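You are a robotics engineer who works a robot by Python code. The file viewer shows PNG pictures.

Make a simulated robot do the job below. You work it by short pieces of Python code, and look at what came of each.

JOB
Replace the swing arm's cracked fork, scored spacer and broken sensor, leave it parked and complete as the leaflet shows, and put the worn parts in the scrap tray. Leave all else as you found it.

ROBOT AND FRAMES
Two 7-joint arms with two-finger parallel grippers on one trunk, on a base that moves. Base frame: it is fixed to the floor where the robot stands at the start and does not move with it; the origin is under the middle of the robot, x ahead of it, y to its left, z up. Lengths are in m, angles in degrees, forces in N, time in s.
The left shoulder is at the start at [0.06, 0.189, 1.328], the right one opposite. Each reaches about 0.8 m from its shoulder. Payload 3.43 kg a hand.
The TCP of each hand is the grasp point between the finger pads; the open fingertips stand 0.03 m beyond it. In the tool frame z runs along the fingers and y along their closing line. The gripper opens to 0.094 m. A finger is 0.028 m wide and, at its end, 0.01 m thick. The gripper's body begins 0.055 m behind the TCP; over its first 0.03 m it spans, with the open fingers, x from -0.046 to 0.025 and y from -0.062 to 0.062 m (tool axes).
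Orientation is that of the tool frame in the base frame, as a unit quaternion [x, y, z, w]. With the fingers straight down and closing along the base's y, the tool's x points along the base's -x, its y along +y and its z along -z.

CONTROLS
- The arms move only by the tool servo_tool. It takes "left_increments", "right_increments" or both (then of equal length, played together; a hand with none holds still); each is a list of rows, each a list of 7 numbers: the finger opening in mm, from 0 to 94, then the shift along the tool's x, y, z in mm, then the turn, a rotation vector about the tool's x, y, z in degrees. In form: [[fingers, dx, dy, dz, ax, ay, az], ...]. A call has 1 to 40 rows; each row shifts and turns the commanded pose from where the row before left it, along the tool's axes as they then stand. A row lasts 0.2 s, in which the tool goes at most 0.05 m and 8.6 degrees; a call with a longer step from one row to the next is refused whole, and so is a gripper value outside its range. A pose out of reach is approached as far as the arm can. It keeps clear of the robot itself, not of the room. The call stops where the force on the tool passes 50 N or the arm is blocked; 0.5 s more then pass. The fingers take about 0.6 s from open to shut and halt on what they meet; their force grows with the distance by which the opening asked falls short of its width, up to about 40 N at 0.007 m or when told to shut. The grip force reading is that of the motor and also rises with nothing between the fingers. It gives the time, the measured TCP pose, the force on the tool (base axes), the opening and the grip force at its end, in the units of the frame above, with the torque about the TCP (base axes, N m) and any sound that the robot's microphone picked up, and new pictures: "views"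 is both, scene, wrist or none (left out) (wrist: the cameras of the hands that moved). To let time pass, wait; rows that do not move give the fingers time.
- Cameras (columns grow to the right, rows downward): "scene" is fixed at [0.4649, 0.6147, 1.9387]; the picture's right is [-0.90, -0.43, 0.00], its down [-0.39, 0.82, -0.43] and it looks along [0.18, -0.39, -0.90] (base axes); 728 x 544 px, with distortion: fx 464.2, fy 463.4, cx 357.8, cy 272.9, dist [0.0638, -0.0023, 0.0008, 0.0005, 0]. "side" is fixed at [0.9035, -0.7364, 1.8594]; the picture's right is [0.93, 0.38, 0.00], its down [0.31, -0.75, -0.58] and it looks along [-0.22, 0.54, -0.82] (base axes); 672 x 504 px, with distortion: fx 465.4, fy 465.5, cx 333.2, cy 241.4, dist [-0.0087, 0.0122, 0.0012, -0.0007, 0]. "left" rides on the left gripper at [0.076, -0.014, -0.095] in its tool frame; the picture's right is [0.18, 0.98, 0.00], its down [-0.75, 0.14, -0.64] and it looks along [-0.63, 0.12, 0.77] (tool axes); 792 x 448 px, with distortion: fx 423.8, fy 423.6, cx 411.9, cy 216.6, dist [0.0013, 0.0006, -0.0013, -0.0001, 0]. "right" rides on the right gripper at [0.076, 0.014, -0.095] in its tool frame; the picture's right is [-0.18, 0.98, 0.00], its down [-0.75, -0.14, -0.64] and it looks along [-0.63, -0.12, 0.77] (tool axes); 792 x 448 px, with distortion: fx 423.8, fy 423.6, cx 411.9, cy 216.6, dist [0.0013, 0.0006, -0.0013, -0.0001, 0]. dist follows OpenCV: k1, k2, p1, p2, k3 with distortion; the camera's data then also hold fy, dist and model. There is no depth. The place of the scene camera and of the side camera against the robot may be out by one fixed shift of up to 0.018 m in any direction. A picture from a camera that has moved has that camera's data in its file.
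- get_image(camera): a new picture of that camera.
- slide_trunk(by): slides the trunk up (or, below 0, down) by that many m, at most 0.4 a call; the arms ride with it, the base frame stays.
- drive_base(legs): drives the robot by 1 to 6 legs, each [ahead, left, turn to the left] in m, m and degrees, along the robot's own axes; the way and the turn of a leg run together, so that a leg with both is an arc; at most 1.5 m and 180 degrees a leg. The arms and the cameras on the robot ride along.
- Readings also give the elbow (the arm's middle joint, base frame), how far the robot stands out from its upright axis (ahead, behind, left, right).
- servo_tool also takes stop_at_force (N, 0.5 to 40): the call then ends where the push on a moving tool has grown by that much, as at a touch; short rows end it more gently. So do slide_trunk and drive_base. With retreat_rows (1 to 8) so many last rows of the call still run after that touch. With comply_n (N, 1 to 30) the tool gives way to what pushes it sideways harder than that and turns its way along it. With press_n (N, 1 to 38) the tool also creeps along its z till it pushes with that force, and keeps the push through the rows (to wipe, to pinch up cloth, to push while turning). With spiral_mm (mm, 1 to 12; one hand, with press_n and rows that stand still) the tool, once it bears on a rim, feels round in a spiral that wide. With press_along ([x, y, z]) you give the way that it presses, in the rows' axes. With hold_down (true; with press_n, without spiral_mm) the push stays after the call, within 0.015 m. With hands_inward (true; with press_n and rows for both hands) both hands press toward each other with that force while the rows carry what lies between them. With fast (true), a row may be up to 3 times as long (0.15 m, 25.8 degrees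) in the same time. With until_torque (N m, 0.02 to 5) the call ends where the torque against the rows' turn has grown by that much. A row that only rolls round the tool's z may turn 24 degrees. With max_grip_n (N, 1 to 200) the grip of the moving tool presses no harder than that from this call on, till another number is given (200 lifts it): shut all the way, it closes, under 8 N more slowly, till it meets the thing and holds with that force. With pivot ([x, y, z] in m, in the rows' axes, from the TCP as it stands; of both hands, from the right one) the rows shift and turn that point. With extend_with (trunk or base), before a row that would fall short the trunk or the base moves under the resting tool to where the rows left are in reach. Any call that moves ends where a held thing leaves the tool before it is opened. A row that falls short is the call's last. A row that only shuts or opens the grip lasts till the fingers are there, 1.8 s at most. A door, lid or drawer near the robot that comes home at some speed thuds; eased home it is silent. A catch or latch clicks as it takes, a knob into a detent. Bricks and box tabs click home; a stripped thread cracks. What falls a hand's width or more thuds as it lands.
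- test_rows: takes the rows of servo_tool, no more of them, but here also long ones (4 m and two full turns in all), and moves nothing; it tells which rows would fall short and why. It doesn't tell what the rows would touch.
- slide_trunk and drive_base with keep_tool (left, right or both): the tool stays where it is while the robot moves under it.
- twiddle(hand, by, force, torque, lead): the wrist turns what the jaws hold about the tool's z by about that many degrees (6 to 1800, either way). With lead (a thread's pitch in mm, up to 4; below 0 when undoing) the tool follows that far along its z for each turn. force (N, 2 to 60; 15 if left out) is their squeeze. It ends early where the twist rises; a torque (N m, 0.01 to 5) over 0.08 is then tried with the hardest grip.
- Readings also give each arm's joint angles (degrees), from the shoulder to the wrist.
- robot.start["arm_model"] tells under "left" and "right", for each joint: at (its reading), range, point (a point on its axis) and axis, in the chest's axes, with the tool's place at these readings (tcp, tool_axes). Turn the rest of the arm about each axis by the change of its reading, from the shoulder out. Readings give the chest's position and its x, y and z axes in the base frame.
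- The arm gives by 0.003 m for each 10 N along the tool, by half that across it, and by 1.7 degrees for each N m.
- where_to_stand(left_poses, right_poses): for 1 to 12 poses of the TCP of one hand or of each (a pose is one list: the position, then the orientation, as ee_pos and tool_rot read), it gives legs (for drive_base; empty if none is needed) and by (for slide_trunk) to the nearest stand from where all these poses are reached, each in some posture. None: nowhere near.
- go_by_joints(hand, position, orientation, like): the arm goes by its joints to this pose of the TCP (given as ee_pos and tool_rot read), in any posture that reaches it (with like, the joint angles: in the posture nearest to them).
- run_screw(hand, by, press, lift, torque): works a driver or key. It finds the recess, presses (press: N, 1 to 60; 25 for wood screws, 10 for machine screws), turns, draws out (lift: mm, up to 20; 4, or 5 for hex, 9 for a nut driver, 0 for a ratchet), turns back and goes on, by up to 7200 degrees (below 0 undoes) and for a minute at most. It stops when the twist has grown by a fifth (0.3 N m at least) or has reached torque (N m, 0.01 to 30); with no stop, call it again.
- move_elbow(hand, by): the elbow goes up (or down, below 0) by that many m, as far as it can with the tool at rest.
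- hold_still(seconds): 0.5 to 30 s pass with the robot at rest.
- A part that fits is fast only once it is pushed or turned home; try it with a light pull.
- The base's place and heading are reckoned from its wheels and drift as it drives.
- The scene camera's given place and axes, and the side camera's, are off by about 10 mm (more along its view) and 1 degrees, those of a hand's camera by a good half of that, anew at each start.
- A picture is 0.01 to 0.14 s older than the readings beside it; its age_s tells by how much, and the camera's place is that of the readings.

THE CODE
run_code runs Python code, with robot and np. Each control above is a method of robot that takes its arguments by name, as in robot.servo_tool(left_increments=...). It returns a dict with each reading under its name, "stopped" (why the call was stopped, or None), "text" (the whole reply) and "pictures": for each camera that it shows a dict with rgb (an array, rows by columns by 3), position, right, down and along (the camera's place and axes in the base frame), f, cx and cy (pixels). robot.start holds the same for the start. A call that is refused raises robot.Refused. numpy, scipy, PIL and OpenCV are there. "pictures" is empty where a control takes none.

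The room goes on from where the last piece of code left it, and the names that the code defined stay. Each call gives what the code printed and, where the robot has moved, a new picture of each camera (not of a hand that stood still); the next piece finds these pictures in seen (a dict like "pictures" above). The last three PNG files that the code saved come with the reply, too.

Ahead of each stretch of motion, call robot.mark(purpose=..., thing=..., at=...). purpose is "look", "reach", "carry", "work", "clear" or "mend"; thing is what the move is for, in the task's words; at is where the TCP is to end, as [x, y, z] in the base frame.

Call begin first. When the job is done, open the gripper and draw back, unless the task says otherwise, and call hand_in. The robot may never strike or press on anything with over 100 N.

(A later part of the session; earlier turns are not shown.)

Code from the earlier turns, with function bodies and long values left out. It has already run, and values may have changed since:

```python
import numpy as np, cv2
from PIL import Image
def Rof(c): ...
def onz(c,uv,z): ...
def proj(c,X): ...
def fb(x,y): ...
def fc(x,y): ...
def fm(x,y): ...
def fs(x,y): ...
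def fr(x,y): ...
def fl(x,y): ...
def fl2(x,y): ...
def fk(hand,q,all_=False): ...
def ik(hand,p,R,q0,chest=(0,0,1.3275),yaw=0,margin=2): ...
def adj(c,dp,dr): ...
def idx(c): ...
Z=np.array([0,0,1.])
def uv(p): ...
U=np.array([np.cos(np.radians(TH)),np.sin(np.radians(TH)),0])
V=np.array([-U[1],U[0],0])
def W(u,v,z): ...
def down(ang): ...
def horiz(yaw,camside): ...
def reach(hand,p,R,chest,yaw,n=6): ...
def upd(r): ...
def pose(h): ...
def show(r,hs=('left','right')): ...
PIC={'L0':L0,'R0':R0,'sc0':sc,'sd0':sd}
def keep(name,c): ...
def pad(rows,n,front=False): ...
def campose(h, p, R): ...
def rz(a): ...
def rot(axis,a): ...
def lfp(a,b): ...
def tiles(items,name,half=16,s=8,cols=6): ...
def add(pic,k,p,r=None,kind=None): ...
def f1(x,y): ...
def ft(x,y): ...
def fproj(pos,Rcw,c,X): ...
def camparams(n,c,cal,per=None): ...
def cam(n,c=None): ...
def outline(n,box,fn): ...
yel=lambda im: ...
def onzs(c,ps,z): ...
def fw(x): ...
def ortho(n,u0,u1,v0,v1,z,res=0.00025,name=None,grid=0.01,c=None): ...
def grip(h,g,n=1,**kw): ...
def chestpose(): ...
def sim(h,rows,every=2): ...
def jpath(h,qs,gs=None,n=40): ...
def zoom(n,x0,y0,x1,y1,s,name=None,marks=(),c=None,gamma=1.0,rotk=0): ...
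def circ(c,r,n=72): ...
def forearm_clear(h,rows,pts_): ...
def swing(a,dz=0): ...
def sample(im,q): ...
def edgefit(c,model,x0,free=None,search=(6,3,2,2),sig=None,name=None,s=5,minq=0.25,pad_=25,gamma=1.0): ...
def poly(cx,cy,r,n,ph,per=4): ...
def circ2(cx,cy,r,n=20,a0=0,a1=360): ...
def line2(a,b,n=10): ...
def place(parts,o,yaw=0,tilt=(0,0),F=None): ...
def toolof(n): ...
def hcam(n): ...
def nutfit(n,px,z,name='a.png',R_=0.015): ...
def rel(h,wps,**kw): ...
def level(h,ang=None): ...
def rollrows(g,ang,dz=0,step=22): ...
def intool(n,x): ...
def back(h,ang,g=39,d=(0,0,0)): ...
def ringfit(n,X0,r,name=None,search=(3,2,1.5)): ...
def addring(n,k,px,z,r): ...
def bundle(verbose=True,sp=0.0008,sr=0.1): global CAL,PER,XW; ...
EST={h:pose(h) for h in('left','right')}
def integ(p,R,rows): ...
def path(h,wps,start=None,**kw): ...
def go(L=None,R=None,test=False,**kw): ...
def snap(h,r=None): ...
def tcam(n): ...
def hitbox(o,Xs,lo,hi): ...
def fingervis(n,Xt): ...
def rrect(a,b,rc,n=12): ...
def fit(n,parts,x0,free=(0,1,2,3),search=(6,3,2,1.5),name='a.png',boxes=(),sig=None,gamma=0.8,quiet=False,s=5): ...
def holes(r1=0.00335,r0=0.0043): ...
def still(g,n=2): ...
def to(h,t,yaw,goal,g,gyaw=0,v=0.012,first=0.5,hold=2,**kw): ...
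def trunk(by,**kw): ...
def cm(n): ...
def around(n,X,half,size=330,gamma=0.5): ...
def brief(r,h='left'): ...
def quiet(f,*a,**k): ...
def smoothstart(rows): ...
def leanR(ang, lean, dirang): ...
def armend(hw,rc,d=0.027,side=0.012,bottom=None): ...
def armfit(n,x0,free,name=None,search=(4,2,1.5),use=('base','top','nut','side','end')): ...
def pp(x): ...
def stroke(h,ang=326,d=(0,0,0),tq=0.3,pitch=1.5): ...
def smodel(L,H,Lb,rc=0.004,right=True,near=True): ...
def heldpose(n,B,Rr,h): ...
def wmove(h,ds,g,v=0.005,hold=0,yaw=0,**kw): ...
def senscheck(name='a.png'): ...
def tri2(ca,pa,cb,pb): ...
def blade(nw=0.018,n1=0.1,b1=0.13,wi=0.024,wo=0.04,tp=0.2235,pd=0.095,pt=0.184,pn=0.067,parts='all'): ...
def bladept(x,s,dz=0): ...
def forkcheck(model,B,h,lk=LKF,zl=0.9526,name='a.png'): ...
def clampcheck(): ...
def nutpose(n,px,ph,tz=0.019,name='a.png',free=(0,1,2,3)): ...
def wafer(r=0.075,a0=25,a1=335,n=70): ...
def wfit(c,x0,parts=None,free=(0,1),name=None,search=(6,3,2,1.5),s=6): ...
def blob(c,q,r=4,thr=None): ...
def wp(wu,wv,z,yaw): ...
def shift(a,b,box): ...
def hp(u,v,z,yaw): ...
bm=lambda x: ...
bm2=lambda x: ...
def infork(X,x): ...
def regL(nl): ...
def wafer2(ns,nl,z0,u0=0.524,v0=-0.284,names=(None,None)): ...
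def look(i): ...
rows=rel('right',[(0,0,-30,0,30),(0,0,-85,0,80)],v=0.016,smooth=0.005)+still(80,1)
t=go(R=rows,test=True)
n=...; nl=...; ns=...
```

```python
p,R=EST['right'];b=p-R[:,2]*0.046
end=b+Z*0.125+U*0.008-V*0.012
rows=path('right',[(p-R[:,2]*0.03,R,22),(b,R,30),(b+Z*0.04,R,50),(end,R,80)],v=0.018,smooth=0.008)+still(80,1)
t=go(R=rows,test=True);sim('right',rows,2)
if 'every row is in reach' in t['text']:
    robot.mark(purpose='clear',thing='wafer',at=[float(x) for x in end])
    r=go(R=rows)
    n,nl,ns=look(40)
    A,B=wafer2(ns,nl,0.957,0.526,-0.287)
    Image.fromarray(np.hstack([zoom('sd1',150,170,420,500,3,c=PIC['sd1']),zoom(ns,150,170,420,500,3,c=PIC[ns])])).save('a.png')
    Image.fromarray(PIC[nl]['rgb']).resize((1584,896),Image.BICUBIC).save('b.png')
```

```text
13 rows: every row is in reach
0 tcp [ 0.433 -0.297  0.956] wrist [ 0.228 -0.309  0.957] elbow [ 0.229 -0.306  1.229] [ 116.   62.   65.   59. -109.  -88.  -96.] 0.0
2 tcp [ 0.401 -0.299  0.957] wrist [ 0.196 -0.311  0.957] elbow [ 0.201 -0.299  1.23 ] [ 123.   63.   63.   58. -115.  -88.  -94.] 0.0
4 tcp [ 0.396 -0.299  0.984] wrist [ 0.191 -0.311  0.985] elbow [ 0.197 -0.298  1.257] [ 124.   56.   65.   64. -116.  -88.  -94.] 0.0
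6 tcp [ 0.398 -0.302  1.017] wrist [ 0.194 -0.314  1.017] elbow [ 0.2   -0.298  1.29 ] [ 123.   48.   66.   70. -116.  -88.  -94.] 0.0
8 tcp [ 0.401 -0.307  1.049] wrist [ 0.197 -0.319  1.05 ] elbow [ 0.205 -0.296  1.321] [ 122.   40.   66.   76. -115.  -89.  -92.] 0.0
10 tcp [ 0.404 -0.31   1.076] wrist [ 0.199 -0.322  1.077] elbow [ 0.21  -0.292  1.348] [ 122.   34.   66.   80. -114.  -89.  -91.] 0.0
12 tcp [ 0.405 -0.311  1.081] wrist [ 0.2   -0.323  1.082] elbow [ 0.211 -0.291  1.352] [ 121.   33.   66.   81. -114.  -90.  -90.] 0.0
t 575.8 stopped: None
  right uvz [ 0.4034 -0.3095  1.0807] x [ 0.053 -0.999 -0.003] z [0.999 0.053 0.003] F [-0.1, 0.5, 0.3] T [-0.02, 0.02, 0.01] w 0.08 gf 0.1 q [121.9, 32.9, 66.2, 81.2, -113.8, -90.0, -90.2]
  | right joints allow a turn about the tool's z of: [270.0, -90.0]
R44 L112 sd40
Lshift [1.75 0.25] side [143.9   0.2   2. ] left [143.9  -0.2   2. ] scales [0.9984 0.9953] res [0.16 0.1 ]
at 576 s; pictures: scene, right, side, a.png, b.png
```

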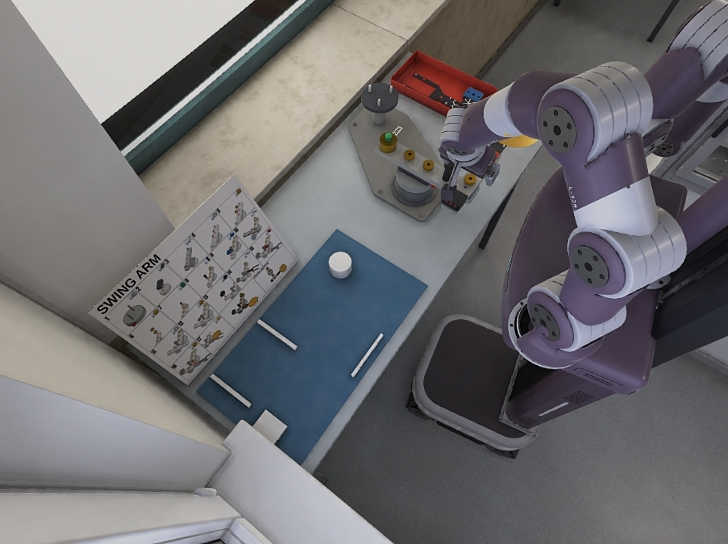

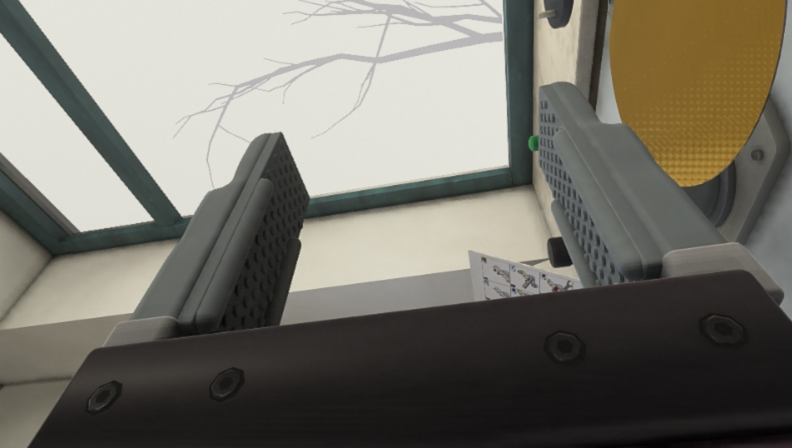

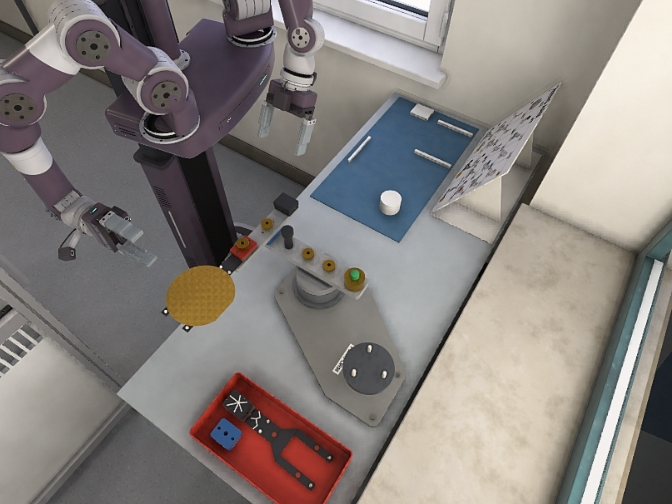

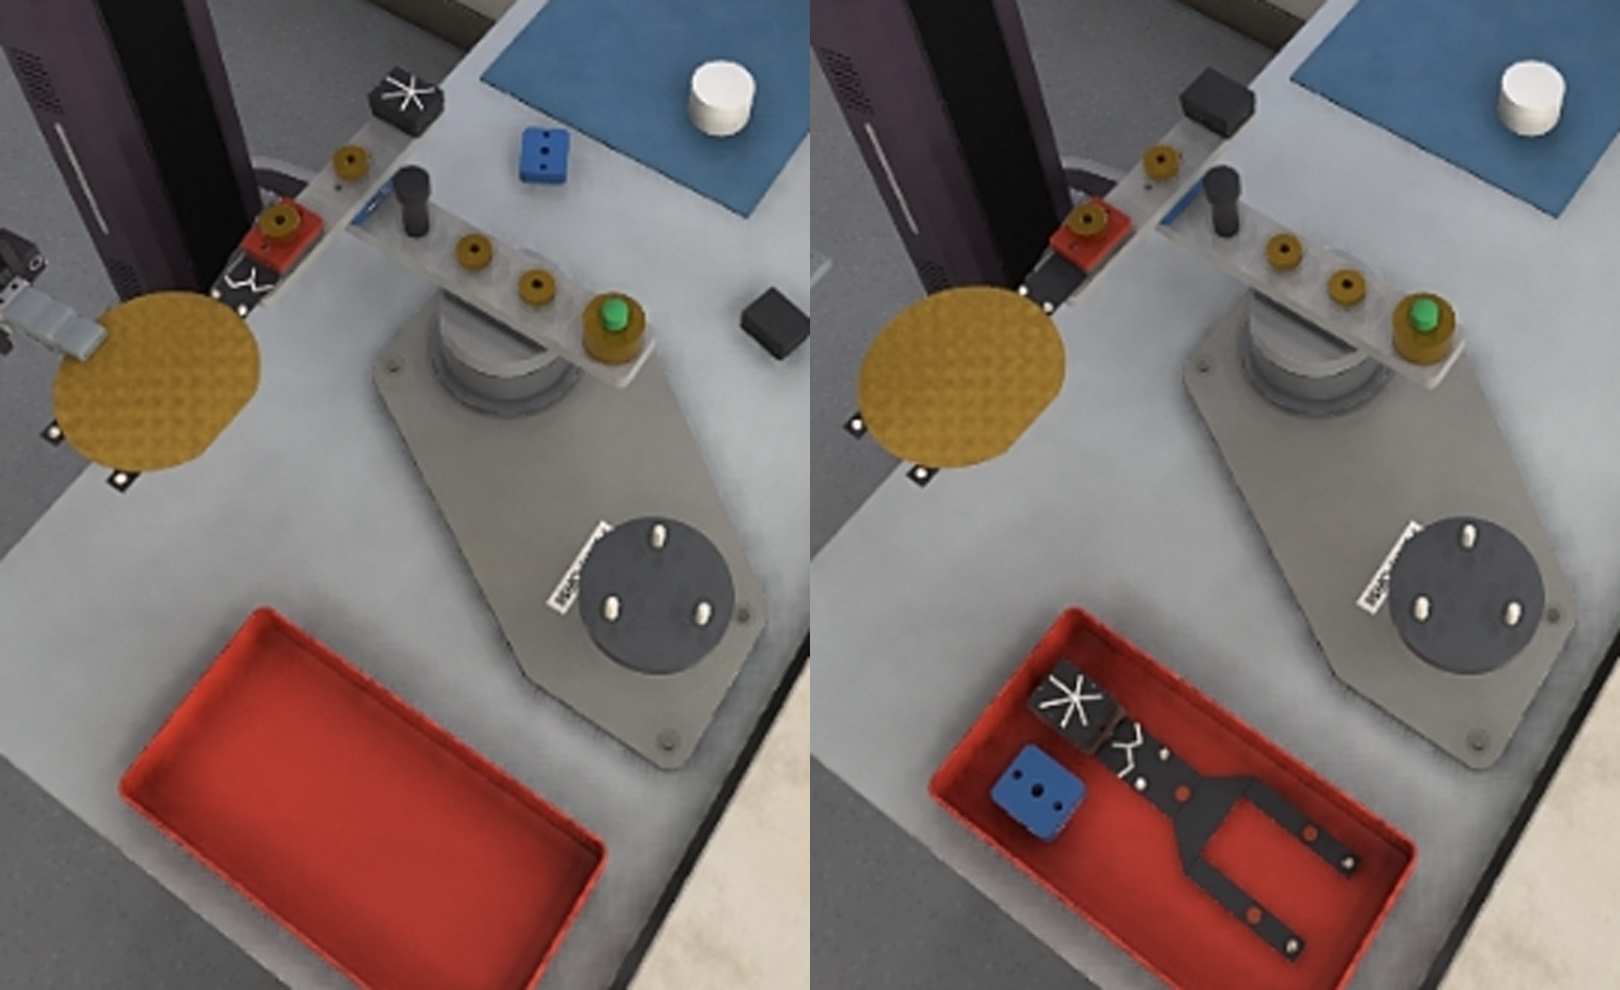

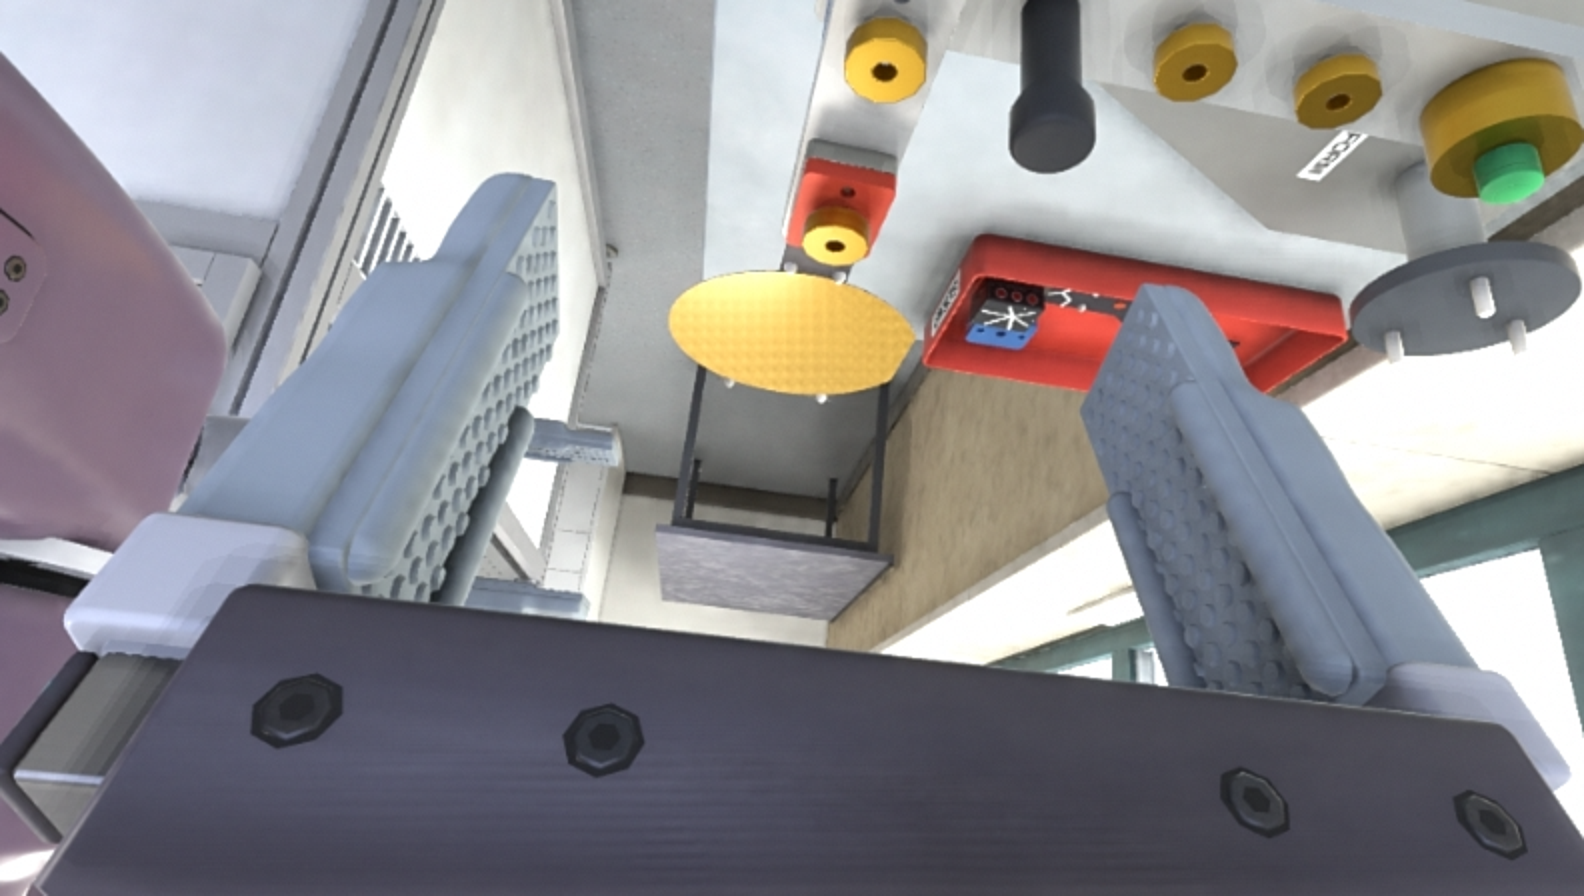

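```python
sc=robot.get_image(camera='scene')['pictures']['scene'];keep('sc41',sc)
Image.fromarray(np.vstack([np.hstack([PIC['sc0']['rgb'],sc['rgb']]),np.pad(np.hstack([PIC['sd0']['rgb'],PIC['sd40']['rgb']]),((0,0),(0,112),(0,0)))])).save('a.png')
# best view of the leaflet among kept hand pictures
C4=np.array([onz(cam('sc0'),q,z) for q,z in[((297,262),0.80),((190,384),0.80)]]);print(np.round([uv(c) for c in C4],3))
mid=C4.mean(0)+Z*0.09+U*0.04;best=[]
for k in PIC:
    if k[0] in 'LR':
        c=PIC[k];d=mid-np.array(c['position']);
        if d@np.array(c['along'])>0.1:
            q=proj(c,mid)
            if 60<q[0]<730 and 20<q[1]<300: best.append((round(float(np.linalg.norm(d)),2),k,np.round(q).tolist()))
print(sorted(best)[:8])
zoom('sc41',80,165,310,395,5,'b.png',c=sc)
import glob;print(sorted(glob.glob('*.png'))[:40])
```

```text
[[0.808 0.33  0.8  ]
 [0.807 0.737 0.8  ]]
[(0.28, 'L2', [565.0, 135.0])]
['a.png', 'b.png', 'c.png', 'left.png', 'right.png']
at 576 s; pictures: a.png, b.png
```

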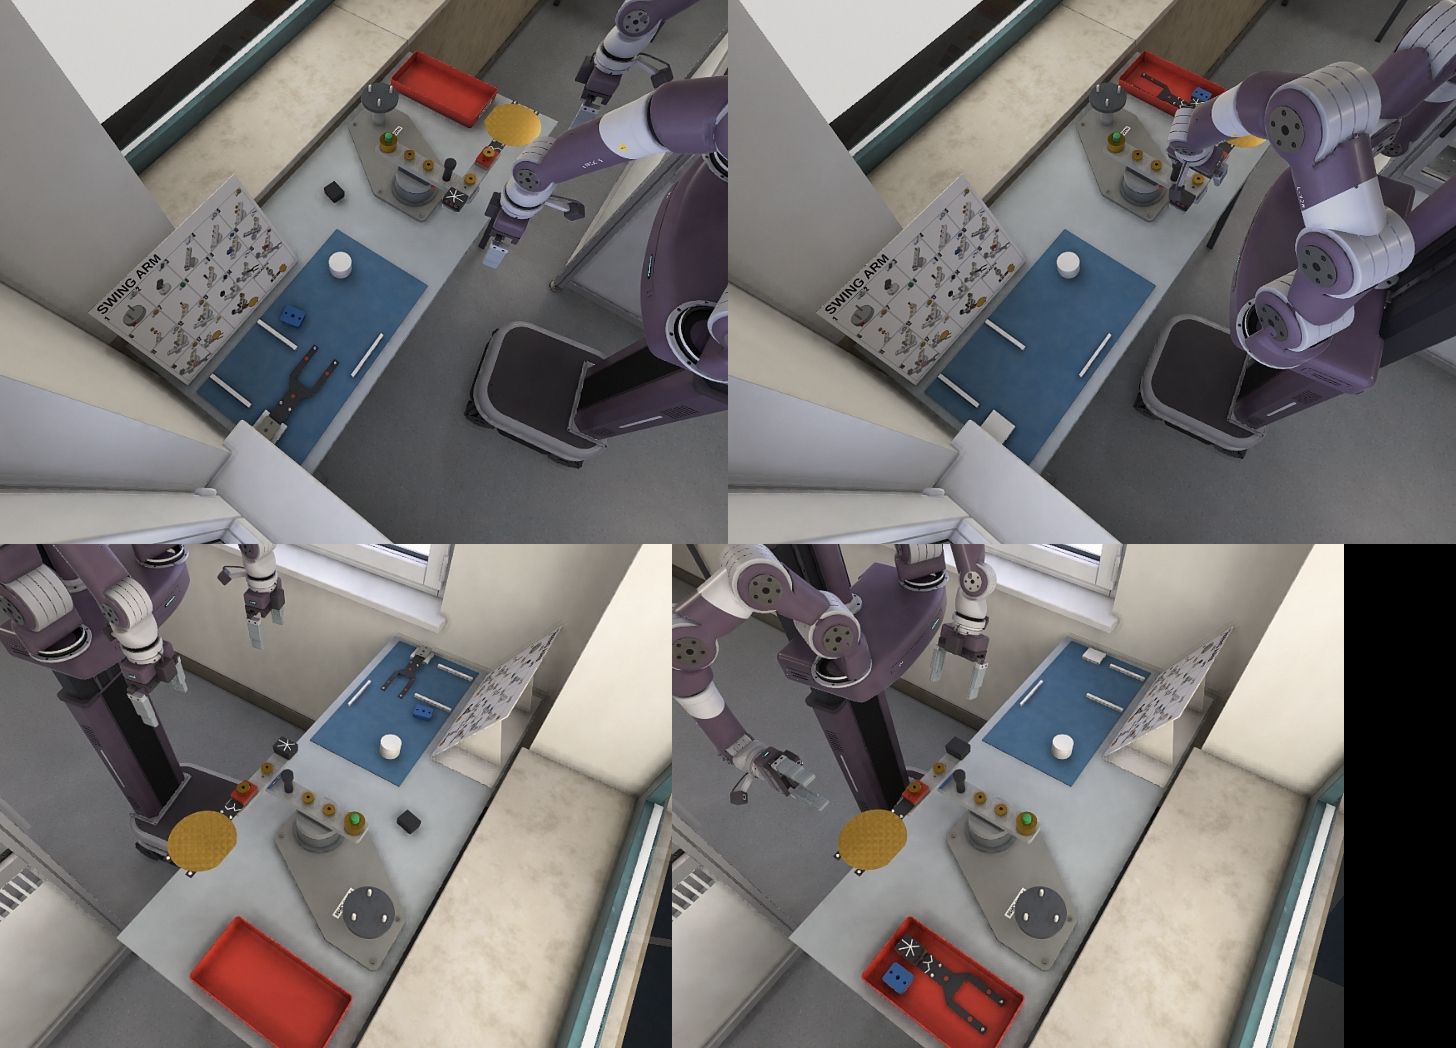

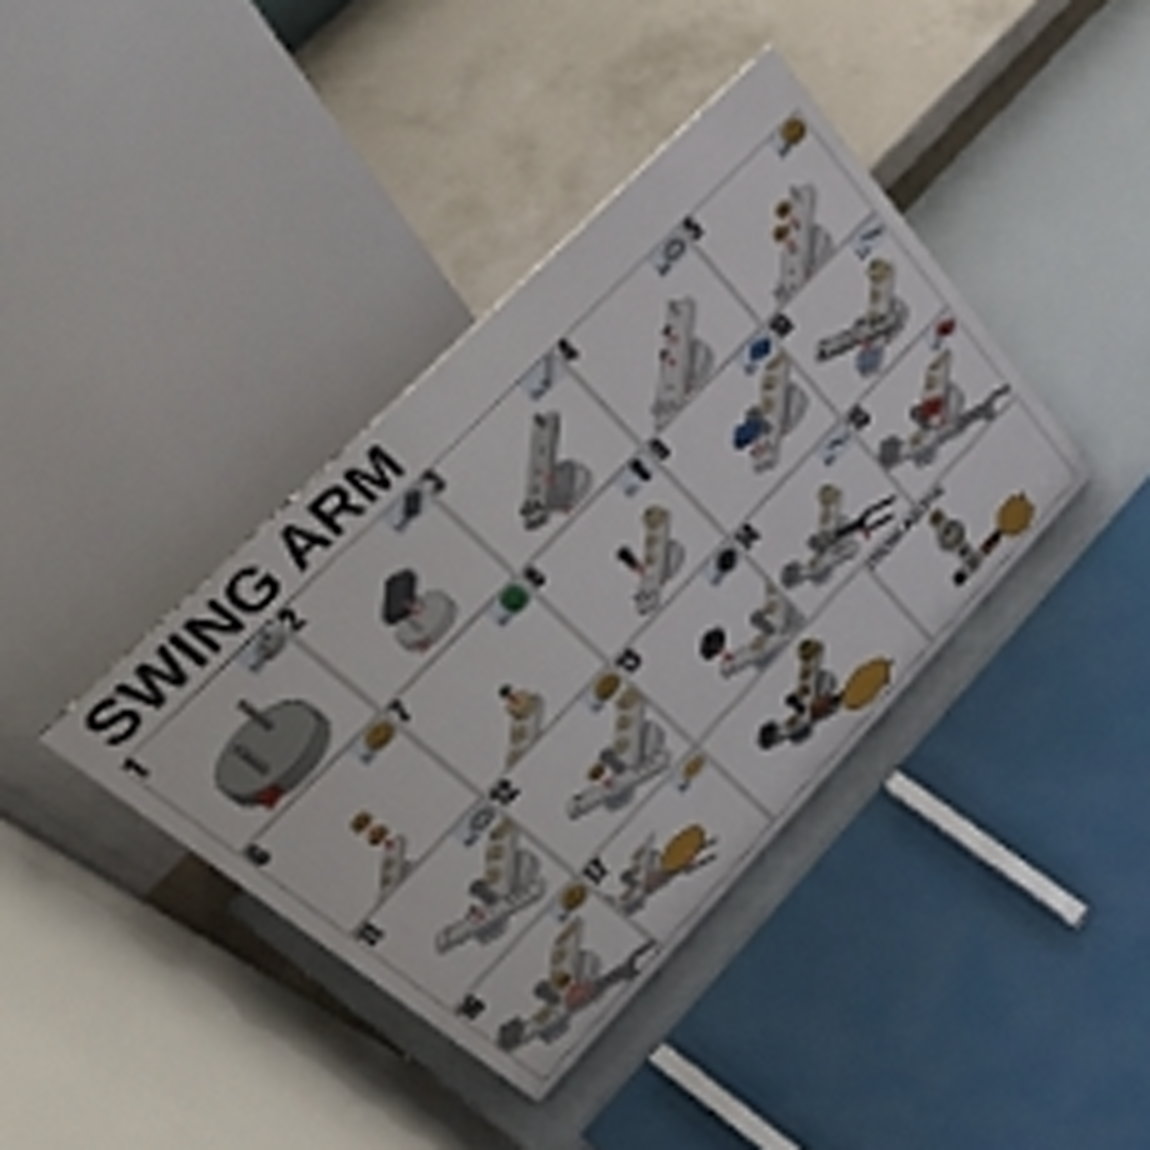

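```python
im=PIC['L2']['rgb'];Image.fromarray(np.rot90(im,2)).resize((1584,896),Image.LANCZOS).save('a.png')
_=zoom('sc41',215,255,300,330,12,'b.png',c=sc)
```

```text
at 576 s; pictures: a.png, b.png
```

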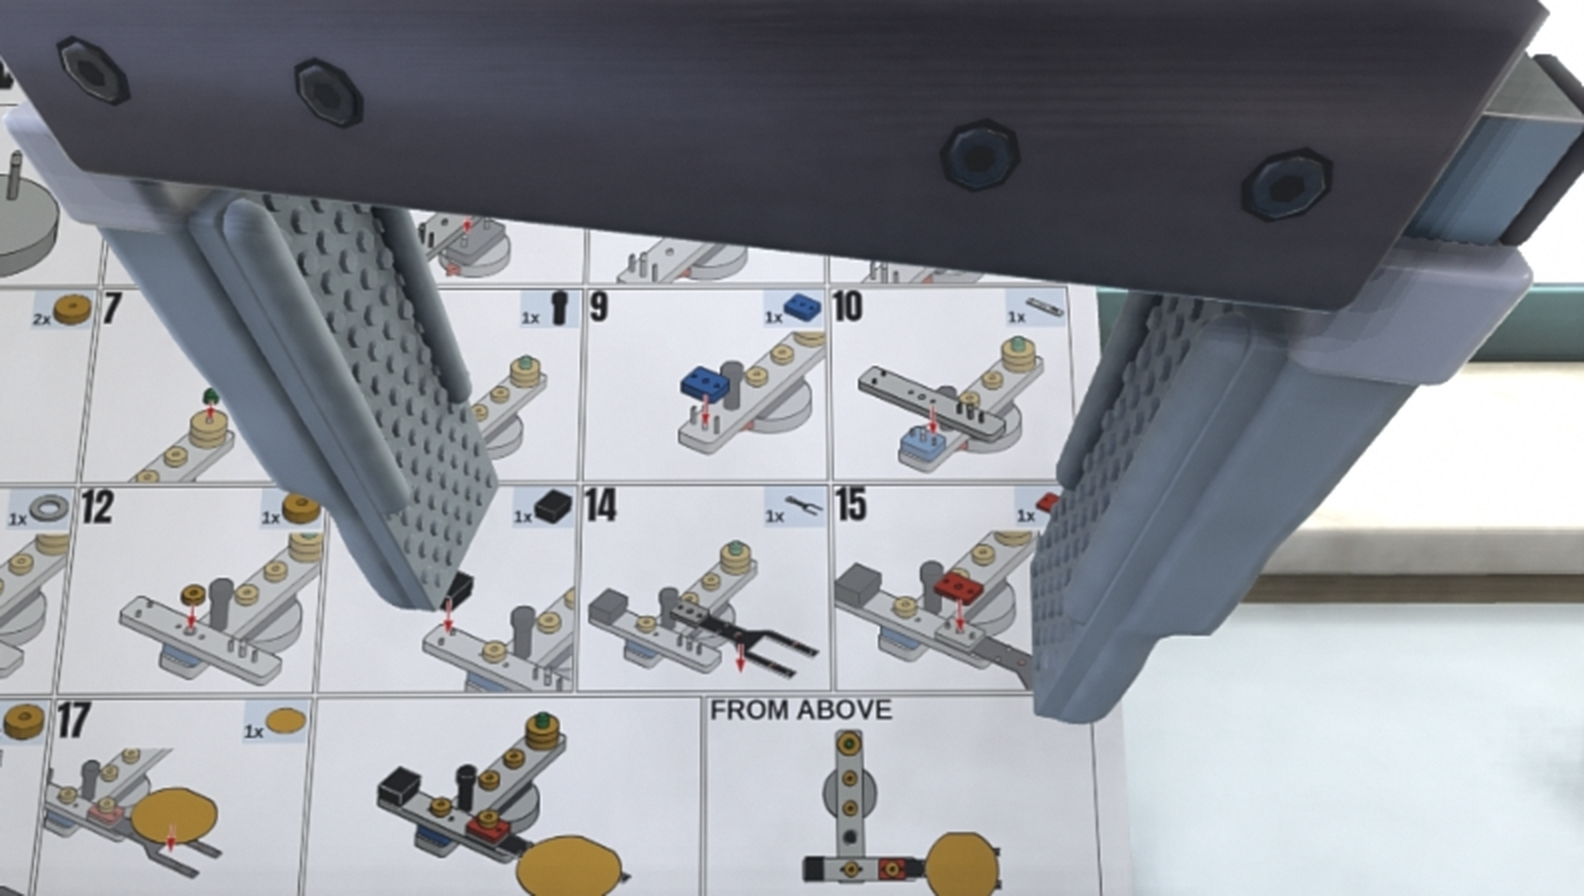

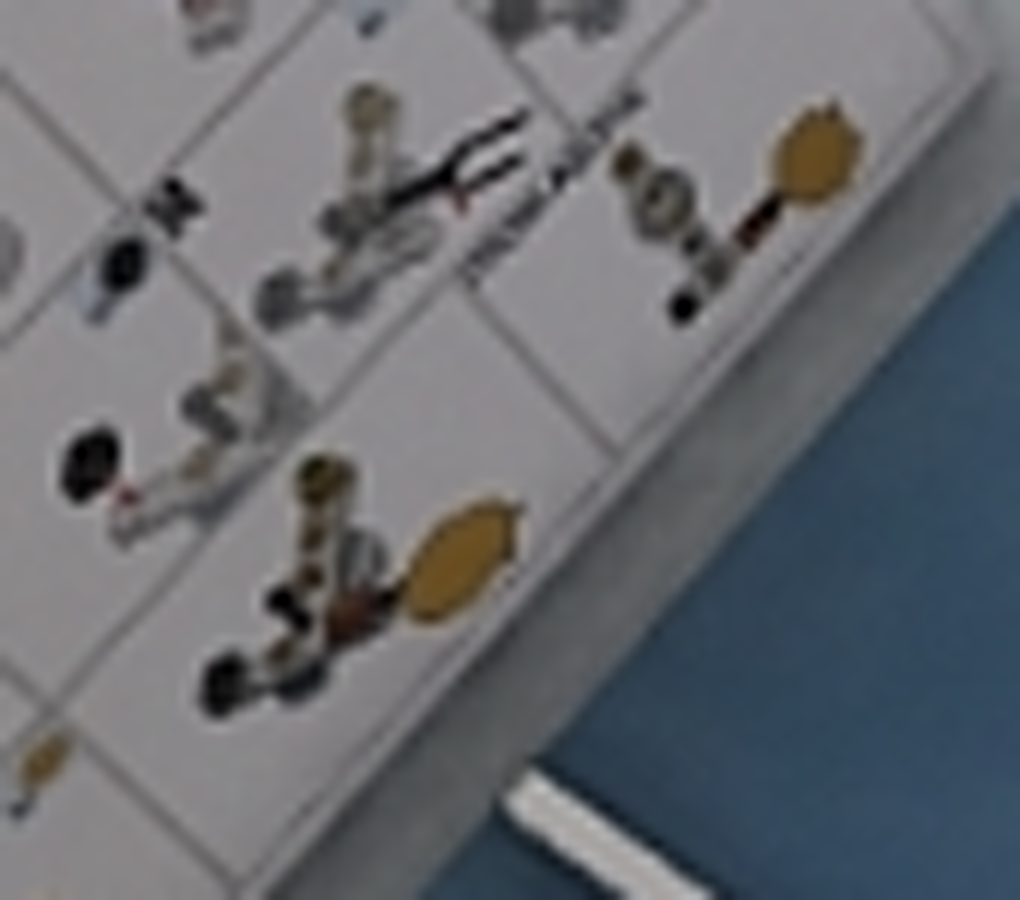

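Request:
hand_in()

```text
Handed in.
```

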